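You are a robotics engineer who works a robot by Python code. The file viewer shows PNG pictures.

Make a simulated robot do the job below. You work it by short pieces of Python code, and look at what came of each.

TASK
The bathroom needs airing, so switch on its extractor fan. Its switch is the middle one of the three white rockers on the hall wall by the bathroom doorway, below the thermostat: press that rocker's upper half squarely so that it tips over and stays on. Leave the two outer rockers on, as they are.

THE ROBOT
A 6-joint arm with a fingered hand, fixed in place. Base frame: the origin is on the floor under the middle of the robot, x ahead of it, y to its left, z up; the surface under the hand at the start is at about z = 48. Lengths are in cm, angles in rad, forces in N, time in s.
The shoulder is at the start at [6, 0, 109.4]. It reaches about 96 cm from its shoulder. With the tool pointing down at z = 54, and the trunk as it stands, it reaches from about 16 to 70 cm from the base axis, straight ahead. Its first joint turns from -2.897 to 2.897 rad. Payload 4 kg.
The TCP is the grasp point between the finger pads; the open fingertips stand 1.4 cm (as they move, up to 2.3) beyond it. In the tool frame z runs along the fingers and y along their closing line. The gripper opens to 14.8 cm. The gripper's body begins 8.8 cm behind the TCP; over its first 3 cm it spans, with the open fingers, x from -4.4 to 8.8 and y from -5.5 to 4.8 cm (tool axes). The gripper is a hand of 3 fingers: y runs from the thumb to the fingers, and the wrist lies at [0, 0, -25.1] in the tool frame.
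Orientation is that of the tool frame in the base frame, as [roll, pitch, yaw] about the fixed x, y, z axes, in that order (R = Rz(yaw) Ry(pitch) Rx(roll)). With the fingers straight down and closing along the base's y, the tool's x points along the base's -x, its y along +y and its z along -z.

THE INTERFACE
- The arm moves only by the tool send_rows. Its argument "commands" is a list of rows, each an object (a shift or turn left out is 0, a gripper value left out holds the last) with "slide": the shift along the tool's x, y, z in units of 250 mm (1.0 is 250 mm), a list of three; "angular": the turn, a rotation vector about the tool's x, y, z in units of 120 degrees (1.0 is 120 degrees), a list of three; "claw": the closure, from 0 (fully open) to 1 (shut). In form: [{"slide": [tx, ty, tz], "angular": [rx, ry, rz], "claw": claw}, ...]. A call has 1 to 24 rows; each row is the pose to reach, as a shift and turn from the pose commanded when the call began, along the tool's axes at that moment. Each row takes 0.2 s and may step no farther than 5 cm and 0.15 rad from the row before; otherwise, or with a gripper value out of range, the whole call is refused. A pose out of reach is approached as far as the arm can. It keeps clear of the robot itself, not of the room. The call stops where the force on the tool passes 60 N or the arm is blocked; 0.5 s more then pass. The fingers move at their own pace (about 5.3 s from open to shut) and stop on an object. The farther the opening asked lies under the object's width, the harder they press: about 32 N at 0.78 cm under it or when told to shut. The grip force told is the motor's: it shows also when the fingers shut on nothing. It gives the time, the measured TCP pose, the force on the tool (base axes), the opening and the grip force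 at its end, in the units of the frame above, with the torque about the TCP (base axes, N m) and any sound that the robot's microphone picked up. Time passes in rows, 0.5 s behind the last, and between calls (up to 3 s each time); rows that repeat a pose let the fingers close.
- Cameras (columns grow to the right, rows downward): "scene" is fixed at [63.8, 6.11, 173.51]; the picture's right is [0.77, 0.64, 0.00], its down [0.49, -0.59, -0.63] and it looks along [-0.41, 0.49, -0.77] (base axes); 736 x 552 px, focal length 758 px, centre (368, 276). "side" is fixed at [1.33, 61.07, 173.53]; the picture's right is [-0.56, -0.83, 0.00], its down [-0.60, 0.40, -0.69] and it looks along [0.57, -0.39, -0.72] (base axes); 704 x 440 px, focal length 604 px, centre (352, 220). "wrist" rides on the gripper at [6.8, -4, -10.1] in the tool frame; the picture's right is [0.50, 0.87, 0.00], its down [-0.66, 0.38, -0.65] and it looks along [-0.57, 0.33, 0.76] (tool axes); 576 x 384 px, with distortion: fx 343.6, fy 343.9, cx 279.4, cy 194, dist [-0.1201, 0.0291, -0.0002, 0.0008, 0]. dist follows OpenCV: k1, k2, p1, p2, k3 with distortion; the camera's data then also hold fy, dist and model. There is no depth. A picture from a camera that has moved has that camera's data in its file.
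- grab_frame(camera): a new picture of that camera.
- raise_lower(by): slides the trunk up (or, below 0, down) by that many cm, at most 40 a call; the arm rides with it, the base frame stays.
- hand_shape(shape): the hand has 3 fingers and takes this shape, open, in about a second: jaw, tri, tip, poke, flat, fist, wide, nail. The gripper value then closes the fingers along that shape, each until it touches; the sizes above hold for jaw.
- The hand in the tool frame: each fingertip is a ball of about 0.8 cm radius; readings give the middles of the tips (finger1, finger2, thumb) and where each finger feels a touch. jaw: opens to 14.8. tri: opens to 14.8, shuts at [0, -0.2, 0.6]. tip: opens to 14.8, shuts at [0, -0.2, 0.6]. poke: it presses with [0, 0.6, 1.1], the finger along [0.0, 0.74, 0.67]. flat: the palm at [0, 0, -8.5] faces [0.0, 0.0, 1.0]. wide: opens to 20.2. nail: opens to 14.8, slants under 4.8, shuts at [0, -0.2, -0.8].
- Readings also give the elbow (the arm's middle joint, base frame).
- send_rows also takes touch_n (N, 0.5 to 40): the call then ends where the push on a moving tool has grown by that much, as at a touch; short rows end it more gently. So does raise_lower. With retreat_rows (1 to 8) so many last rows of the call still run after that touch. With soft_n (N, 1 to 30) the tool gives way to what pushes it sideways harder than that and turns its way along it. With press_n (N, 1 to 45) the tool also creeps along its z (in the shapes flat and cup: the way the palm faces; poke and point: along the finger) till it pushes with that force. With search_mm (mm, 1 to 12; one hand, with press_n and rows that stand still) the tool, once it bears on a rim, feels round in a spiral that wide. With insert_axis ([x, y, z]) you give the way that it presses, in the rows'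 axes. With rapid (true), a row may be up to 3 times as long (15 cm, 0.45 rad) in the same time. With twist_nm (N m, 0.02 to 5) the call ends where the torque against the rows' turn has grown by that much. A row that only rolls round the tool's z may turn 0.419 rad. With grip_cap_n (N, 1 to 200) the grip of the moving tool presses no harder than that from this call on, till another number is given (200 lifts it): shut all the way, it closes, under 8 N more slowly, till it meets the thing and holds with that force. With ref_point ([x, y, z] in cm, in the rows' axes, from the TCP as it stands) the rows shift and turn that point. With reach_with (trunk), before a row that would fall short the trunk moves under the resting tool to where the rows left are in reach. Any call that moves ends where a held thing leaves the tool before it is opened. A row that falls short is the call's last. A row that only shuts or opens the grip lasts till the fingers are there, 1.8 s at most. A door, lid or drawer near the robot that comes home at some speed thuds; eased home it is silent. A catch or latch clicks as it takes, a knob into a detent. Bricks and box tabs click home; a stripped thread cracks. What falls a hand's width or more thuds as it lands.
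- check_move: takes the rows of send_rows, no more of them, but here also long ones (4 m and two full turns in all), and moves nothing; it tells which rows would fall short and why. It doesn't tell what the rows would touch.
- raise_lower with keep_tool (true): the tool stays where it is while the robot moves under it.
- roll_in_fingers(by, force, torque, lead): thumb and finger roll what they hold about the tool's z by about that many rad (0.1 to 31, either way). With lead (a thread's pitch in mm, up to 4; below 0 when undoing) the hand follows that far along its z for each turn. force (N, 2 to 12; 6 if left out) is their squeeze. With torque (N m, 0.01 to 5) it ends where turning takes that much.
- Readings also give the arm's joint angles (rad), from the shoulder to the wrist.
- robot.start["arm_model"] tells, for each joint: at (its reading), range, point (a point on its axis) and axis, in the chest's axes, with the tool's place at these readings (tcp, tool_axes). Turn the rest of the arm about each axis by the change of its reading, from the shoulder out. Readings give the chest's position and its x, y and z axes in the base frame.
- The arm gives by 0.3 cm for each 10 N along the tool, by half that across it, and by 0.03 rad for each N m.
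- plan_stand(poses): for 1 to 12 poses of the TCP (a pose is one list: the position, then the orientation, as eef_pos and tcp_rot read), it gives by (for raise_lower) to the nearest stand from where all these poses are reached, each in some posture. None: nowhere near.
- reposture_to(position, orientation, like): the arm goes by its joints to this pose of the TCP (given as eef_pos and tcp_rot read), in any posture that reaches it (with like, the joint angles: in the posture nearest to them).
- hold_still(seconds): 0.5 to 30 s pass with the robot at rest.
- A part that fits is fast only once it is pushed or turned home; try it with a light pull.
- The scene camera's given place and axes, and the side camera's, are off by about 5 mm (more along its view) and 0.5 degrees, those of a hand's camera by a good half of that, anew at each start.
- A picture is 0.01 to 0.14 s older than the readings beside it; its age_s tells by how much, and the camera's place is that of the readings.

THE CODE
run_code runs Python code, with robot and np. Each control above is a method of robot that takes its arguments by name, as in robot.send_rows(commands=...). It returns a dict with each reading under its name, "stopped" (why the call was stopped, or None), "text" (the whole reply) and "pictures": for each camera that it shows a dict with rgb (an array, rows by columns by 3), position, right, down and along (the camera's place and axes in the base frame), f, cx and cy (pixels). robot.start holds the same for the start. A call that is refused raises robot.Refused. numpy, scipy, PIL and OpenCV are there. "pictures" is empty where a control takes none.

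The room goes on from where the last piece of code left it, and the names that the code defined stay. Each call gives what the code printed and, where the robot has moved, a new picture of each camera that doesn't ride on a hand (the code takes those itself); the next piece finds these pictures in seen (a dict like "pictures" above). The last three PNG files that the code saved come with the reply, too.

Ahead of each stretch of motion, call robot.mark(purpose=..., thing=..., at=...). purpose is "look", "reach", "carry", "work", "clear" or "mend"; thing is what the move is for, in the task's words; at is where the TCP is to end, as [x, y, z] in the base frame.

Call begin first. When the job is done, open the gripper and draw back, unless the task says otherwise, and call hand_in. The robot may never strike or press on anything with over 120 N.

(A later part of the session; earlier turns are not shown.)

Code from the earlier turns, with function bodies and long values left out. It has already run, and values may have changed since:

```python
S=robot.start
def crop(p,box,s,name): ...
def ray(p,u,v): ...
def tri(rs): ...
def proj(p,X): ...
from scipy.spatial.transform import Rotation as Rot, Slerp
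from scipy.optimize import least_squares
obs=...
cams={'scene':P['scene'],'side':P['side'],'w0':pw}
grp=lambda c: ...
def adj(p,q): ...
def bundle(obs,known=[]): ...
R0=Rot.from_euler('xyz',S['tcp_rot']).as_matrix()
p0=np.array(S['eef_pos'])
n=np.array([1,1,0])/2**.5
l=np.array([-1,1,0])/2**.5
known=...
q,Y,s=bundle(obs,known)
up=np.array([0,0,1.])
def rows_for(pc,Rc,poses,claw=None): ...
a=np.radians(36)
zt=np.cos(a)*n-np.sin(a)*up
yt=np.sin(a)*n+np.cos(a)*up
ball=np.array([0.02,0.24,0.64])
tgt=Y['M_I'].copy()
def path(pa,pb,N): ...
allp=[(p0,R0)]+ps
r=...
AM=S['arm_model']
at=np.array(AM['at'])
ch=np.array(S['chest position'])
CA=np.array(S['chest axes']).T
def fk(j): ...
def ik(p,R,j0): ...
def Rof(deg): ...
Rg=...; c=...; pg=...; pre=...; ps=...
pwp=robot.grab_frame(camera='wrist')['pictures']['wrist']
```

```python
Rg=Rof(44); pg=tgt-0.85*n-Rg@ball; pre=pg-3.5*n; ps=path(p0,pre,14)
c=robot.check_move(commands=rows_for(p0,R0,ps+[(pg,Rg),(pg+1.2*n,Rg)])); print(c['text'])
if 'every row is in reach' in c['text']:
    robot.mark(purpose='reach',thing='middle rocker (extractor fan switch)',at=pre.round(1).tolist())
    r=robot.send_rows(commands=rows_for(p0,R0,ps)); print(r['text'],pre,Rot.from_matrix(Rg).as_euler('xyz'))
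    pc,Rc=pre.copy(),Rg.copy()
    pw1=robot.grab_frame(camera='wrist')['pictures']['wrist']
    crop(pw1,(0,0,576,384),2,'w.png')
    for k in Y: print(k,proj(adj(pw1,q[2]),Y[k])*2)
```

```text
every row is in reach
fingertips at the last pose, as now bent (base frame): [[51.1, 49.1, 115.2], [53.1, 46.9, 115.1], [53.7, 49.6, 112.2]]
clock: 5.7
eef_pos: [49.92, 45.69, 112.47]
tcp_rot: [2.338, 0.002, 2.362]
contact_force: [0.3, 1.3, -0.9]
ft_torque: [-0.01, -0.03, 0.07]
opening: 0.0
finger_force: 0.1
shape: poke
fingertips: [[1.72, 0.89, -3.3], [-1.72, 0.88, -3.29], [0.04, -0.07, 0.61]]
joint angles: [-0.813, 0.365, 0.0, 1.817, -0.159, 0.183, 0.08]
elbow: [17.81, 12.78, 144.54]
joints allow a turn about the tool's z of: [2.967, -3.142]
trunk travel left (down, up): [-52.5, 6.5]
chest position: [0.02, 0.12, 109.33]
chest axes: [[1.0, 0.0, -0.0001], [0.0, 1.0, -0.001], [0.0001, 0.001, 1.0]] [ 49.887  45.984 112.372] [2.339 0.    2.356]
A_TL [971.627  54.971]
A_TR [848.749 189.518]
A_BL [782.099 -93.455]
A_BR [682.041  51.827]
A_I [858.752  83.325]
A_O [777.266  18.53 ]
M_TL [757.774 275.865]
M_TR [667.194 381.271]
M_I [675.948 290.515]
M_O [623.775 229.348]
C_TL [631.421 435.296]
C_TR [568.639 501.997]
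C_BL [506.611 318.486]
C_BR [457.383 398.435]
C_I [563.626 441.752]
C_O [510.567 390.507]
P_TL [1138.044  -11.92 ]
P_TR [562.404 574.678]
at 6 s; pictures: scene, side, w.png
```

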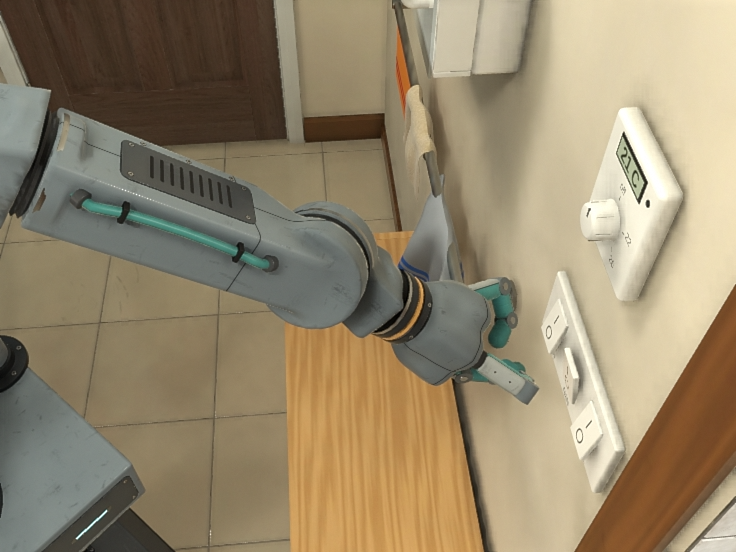

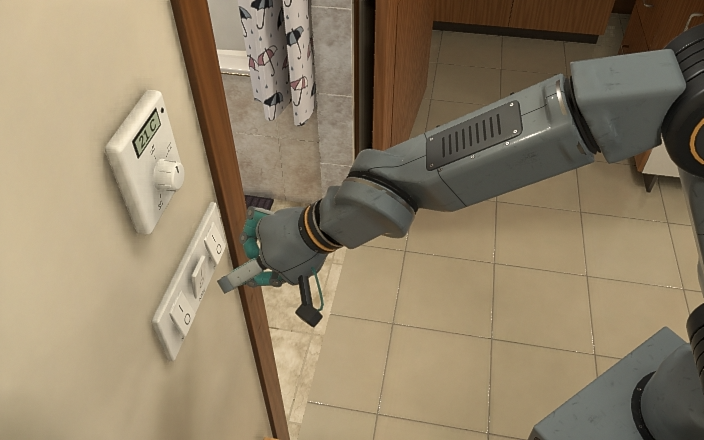

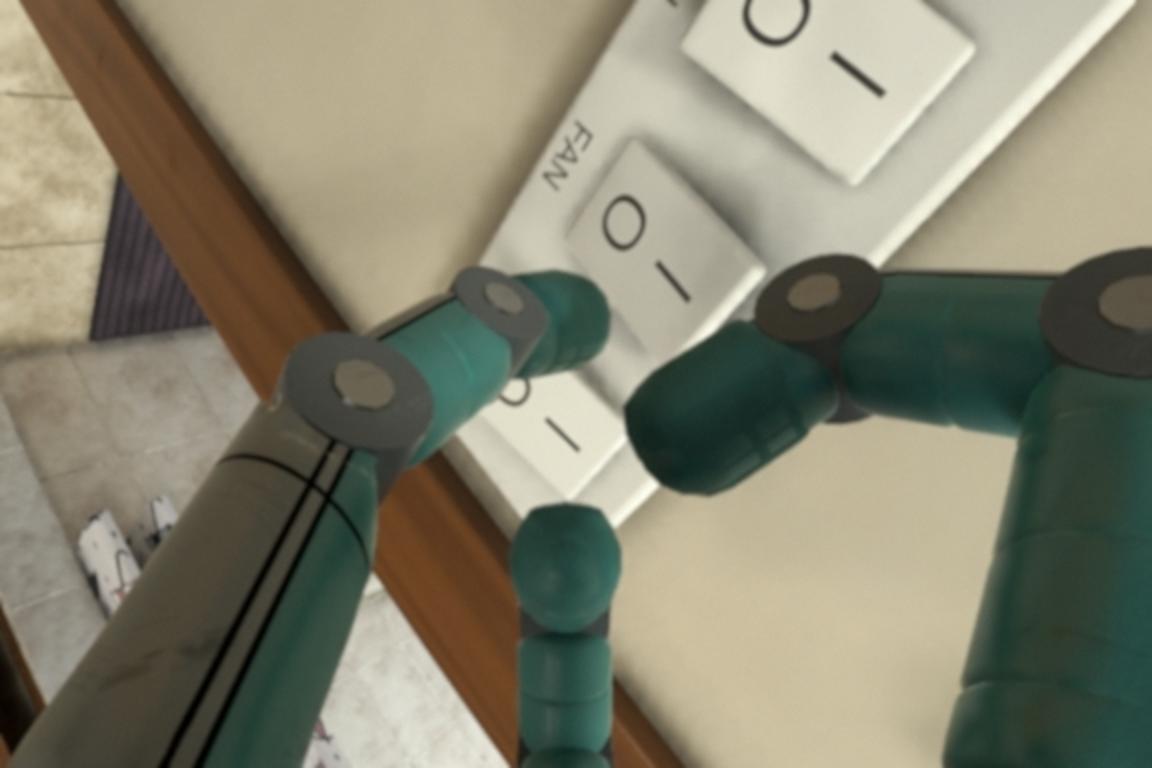

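```python
g=robot.grab_frame(camera='wrist'); print(g['text'])
print(pw1['position'],g['pictures']['wrist']['position'])
cams['w1']=pw1
W1={'A_TL':(973,46),'A_TR':(851,183),'A_BR':(683,46),'A_I':(858,75),'M_TL':(758,268),'M_I':(673,282),'M_O':(623,223),'C_I':(562,435),'C_TR':(567,498)}
obs2=obs+[('w1',k,(v[0]/2,v[1]/2)) for k,v in W1.items()]
q,Y,s=bundle(obs2,known); print(q,s.cost)
for k in Y: print(k,Y[k],round(Y[k]@n,2),round(Y[k]@l,2))
Rm=Rot.from_euler('xyz',r['tcp_rot']).as_matrix(); b=np.array(r['eef_pos'])+Rm@r['fingertips'][2]; print('ball',b,b@n,b@l)
b=pc+Rc@r['fingertips'][2]; print('ball cmd',b,b@n,b@l)
```

```text
taken
[ 37.81  43.43 116.59] [ 37.81  43.43 116.59]
[[ 0.345 -0.337 -0.021  0.007  0.003 -0.002]
 [ 0.061 -0.111  0.017 -0.008 -0.001  0.005]
 [ 0.087  0.146  0.678  0.     0.001 -0.001]] 17.492917105735152
A_TL [ 48.681  55.593 113.131] 73.73 4.89
A_TR [ 51.024  53.132 113.12 ] 73.65 1.49
A_BL [ 47.92   54.942 108.391] 72.73 4.97
A_BR [ 50.354  52.504 108.394] 72.73 1.52
A_I [ 49.525  54.075 111.846] 73.26 3.22
A_O [ 49.244  53.832 109.7  ] 72.89 3.24
M_TL [ 52.183  50.763 113.02 ] 72.79 -1.0
M_TR [ 54.56   48.244 113.099] 72.69 -4.47
M_I [ 53.42   49.607 111.675] 72.85 -2.7
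M_O [ 53.715  49.876 109.494] 73.25 -2.71
C_TL [ 57.065  47.152 113.136] 73.69 -7.01
C_TR [ 59.477  44.744 113.098] 73.7 -10.42
C_BL [ 56.374  46.505 108.328] 72.75 -6.98
C_BR [ 58.8    44.032 108.413] 72.71 -10.44
C_I [ 57.919  45.681 111.829] 73.26 -8.65
C_O [ 57.634  45.39  109.704] 72.85 -8.66
P_TL [ 47.119  57.399 114.537] 73.9 7.27
P_TR [ 61.221  43.213 114.539] 73.85 -12.73
ball [ 50.167  45.995 111.996] 67.99676853437225 -2.9497428646571304
ball cmd [ 50.135  46.288 111.898] 68.18108765939735 -2.720304003924156
at 6 s; pictures: none, as the robot has not moved
```

```python
b0=pc+Rc@r['fingertips'][2]
corr=0.1*l+0.1*up
ds=[0.5,1.0,1.5,2.0,2.5,3.0,3.35,3.65,3.9,4.1,4.3,4.45,4.6,4.75,4.9,5.0]
ps=[(pc+d*n+corr*min(1,d/2.5),Rc) for d in ds]
robot.mark(purpose='work',thing="upper half of the middle rocker (extractor fan switch)",at=ps[-1][0].round(1).tolist())
r=robot.send_rows(commands=rows_for(pc,Rc,ps),touch_n=8); print(r['text'])
Rm=Rot.from_euler('xyz',r['tcp_rot']).as_matrix(); b=np.array(r['eef_pos'])+Rm@r['fingertips'][2]; print('ball',b,b@n,b@l)
pw2=robot.grab_frame(camera='wrist')['pictures']['wrist']; crop(pw2,(0,0,576,384),2,'w.png')
```

```text
clock: 9.2
eef_pos: [53.1, 49.16, 112.64]
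tcp_rot: [2.34, 0.002, 2.361]
contact_force: [-4.2, -4.2, 1.0]
ft_torque: [-0.03, 0.03, 0.01]
opening: 0.0
finger_force: 0.0
shape: poke
fingertips: [[1.72, 0.89, -3.3], [-1.72, 0.88, -3.29], [0.04, -0.07, 0.61]]
touch: [-, -, [-0.07, 0.12, 1.53]]
joint angles: [-0.812, 0.475, 0.0, 1.625, -0.141, 0.279, 0.014]
elbow: [20.66, 15.44, 142.74]
joints allow a turn about the tool's z of: [2.967, -2.967]
trunk travel left (down, up): [-52.5, 6.5]
chest position: [-0.02, 0.09, 109.34]
chest axes: [[1.0, 0.0, 0.0003], [0.0, 1.0, -0.0007], [-0.0003, 0.0007, 1.0]]
heard: click
ball [ 53.346  49.464 112.165] 72.69812137883052 -2.745078325559281
at 9 s; pictures: scene, side, w.png
```

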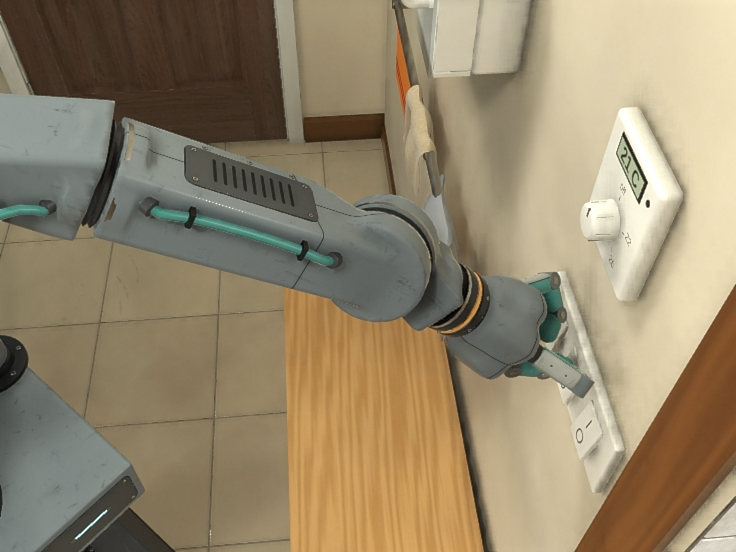

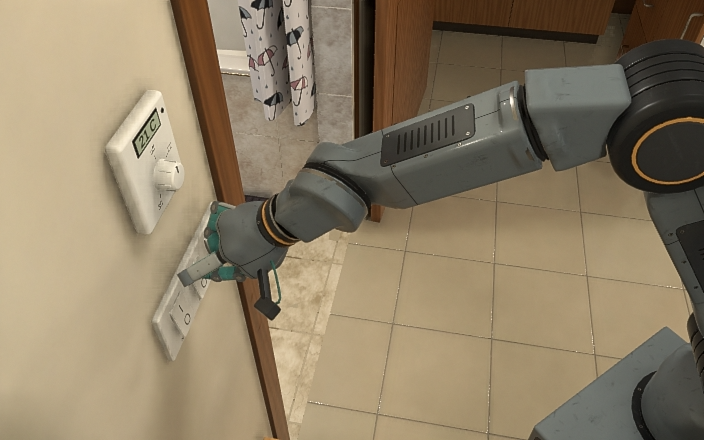

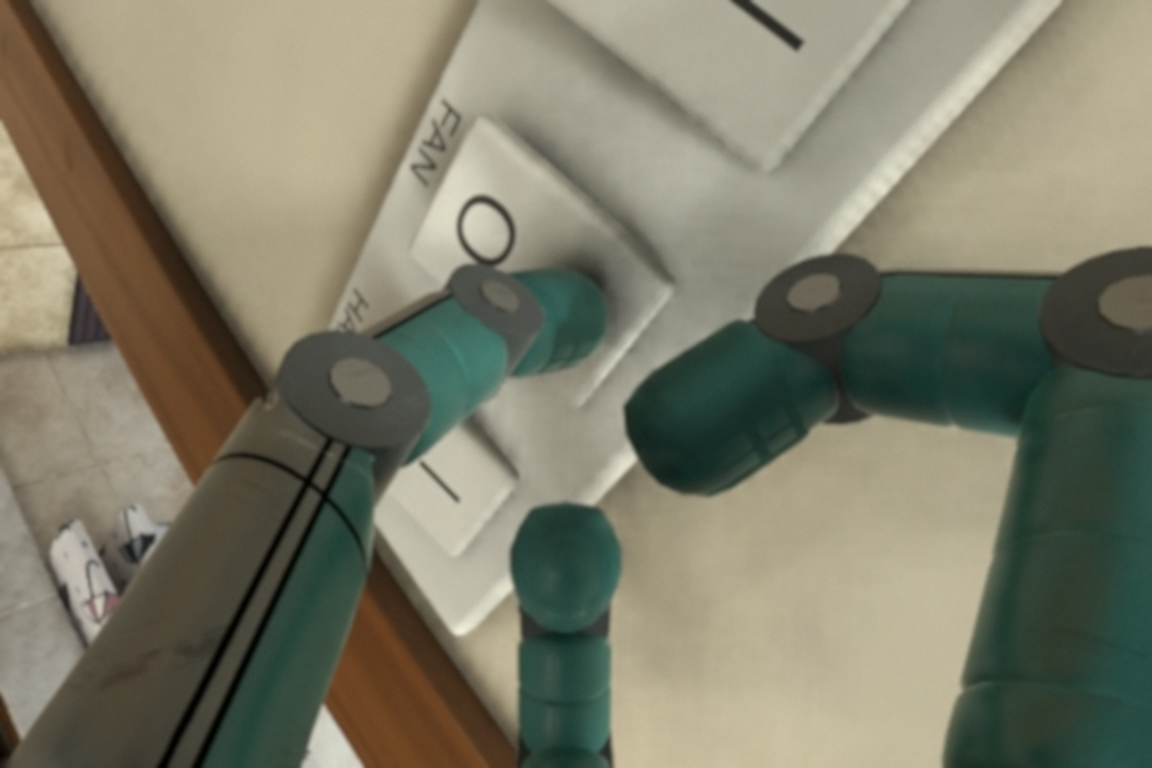

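```python
pc=ps[-1][0].copy()
N=9; back=[]
for i in range(1,N+1):
    t=i/N; u=t*t*(3-2*t)
    back.append((pc-18*u*n+3*u*u*up,Rof(44+20*u**1.4)))
rows=rows_for(pc,Rc,back)
c=robot.check_move(commands=rows); print(c['text'])
if 'every row is in reach' in c['text']:
    robot.mark(purpose='clear',thing='middle rocker (extractor fan switch)',at=back[-1][0].round(1).tolist())
    r=robot.send_rows(commands=rows); print(r['text'])
    pc,Rc=back[-1]
    crop(robot.grab_frame(camera='scene')['pictures']['scene'],(520,255,650,505),4,'a.png')
    crop(robot.grab_frame(camera='side')['pictures']['side'],(135,190,245,370),5,'b.png')
    crop(robot.grab_frame(camera='wrist')['pictures']['wrist'],(0,0,576,384),2,'w.png')
```

```text
every row is in reach
fingertips at the last pose, as now bent (base frame): [[39.0, 37.4, 118.9], [41.4, 35.0, 118.9], [40.8, 36.8, 115.0]]
clock: 13.8
eef_pos: [40.55, 36.74, 115.56]
tcp_rot: [2.691, -0.003, 2.361]
contact_force: [-0.5, -0.1, -0.3]
ft_torque: [-0.02, -0.01, -0.02]
opening: 0.0
finger_force: 0.0
shape: poke
fingertips: [[1.72, 0.89, -3.3], [-1.72, 0.88, -3.29], [0.04, -0.07, 0.61]]
joint angles: [-0.817, 0.145, 0.0, 1.848, -0.227, 0.81, -0.173]
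elbow: [12.58, 6.89, 147.77]
joints allow a turn about the tool's z of: [3.142, -2.793]
trunk travel left (down, up): [-52.5, 6.5]
chest position: [0.01, 0.11, 109.33]
chest axes: [[1.0, 0.0, 0.0], [0.0, 1.0, -0.0009], [0.0, 0.0009, 1.0]]
at 14 s; pictures: scene, side, a.png, b.png, w.png
```

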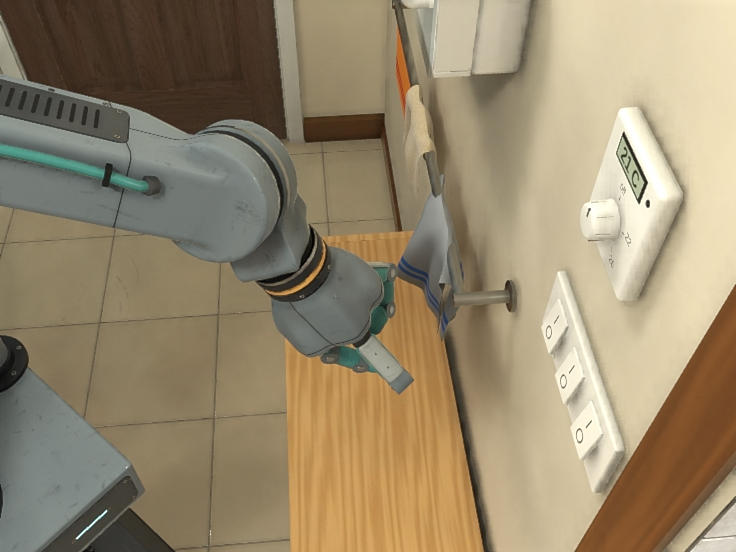

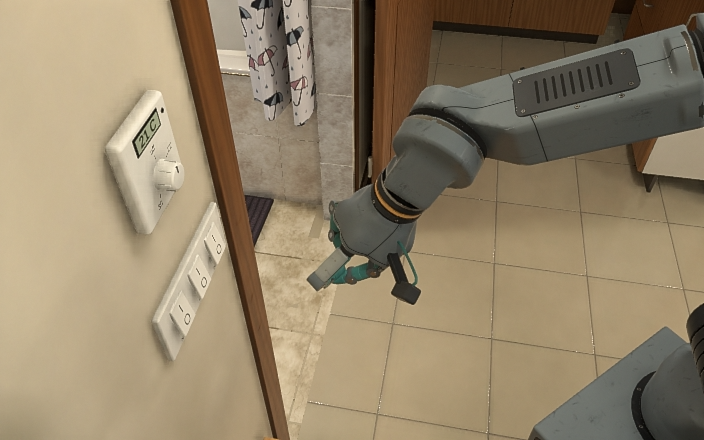

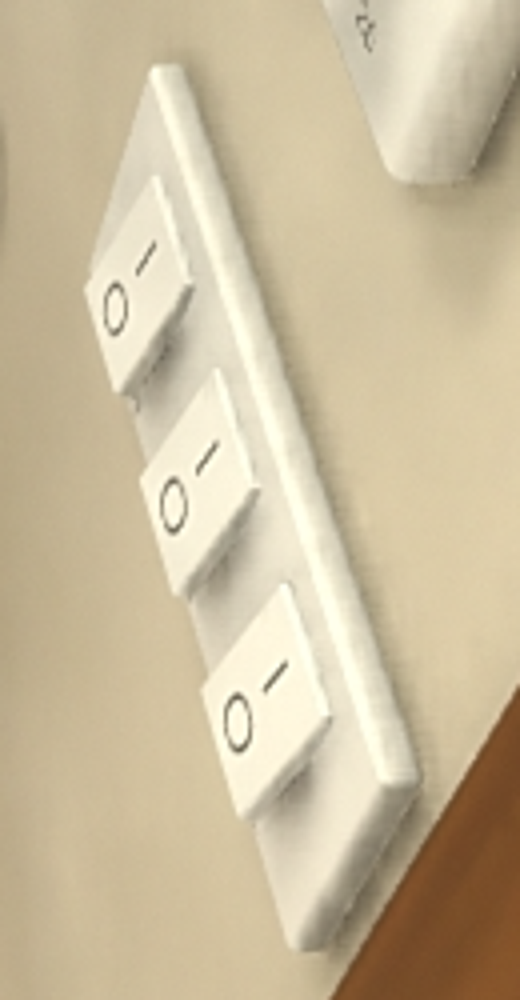

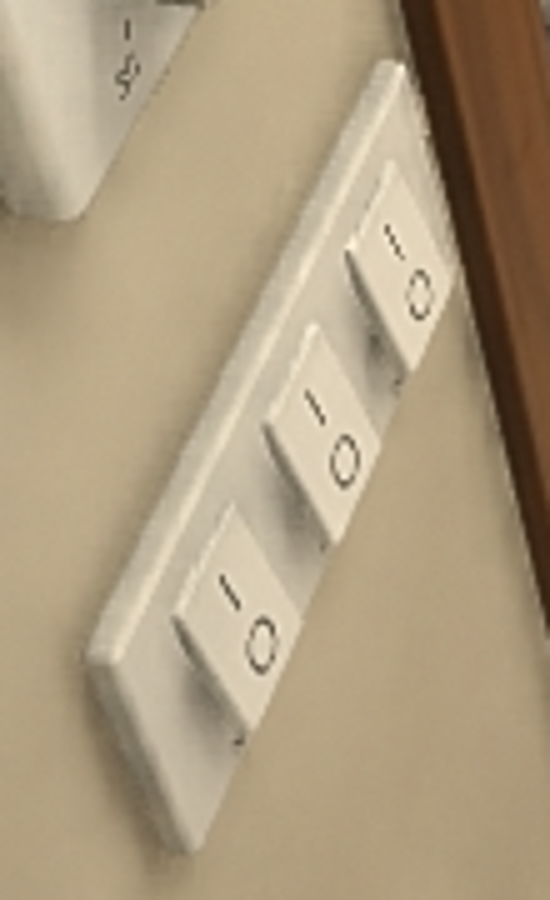

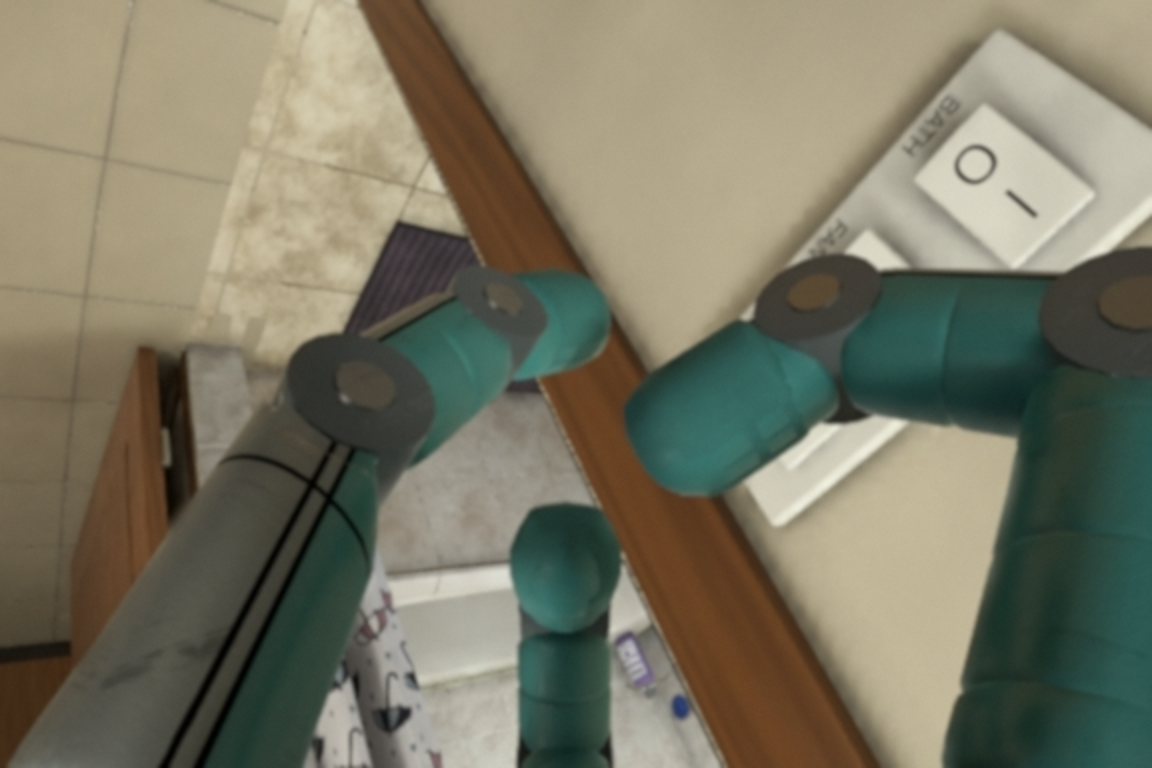

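```python
robot.mark(purpose='clear',thing='middle rocker (extractor fan switch)',at=pc.round(1).tolist())
r=robot.hand_shape(shape='jaw'); print(r['text'])
```

```text
clock: 15.3
eef_pos: [40.56, 36.75, 115.55]
tcp_rot: [2.691, -0.003, 2.359]
contact_force: [-0.8, 0.3, -0.5]
ft_torque: [-0.02, 0.0, 0.04]
opening: 14.68
finger_force: 0.1
shape: jaw
fingertips: [[6.98, 4.02, 0.53], [-6.95, 4.05, 0.61], [0.02, -7.95, 0.68]]
joint angles: [-0.817, 0.147, 0.0, 1.848, -0.227, 0.81, -0.173]
elbow: [12.24, 7.07, 147.39]
trunk travel left (down, up): [-52.5, 6.5]
chest position: [0.01, 0.11, 109.33]
chest axes: [[1.0, 0.0, 0.0], [0.0, 1.0, -0.0009], [0.0, 0.0009, 1.0]]
at 15 s; pictures: scene, side
```

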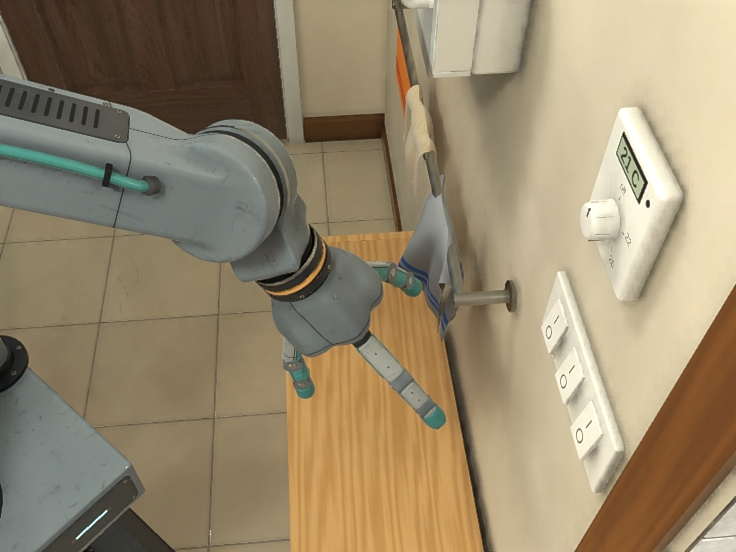

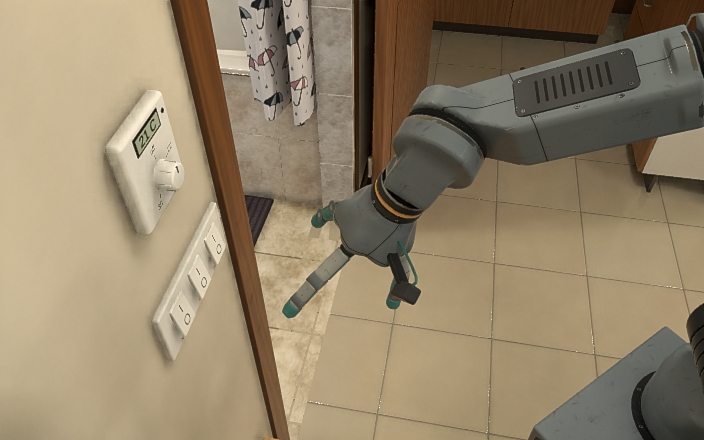

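Request:
hand_in()

```text
Handed in.
```

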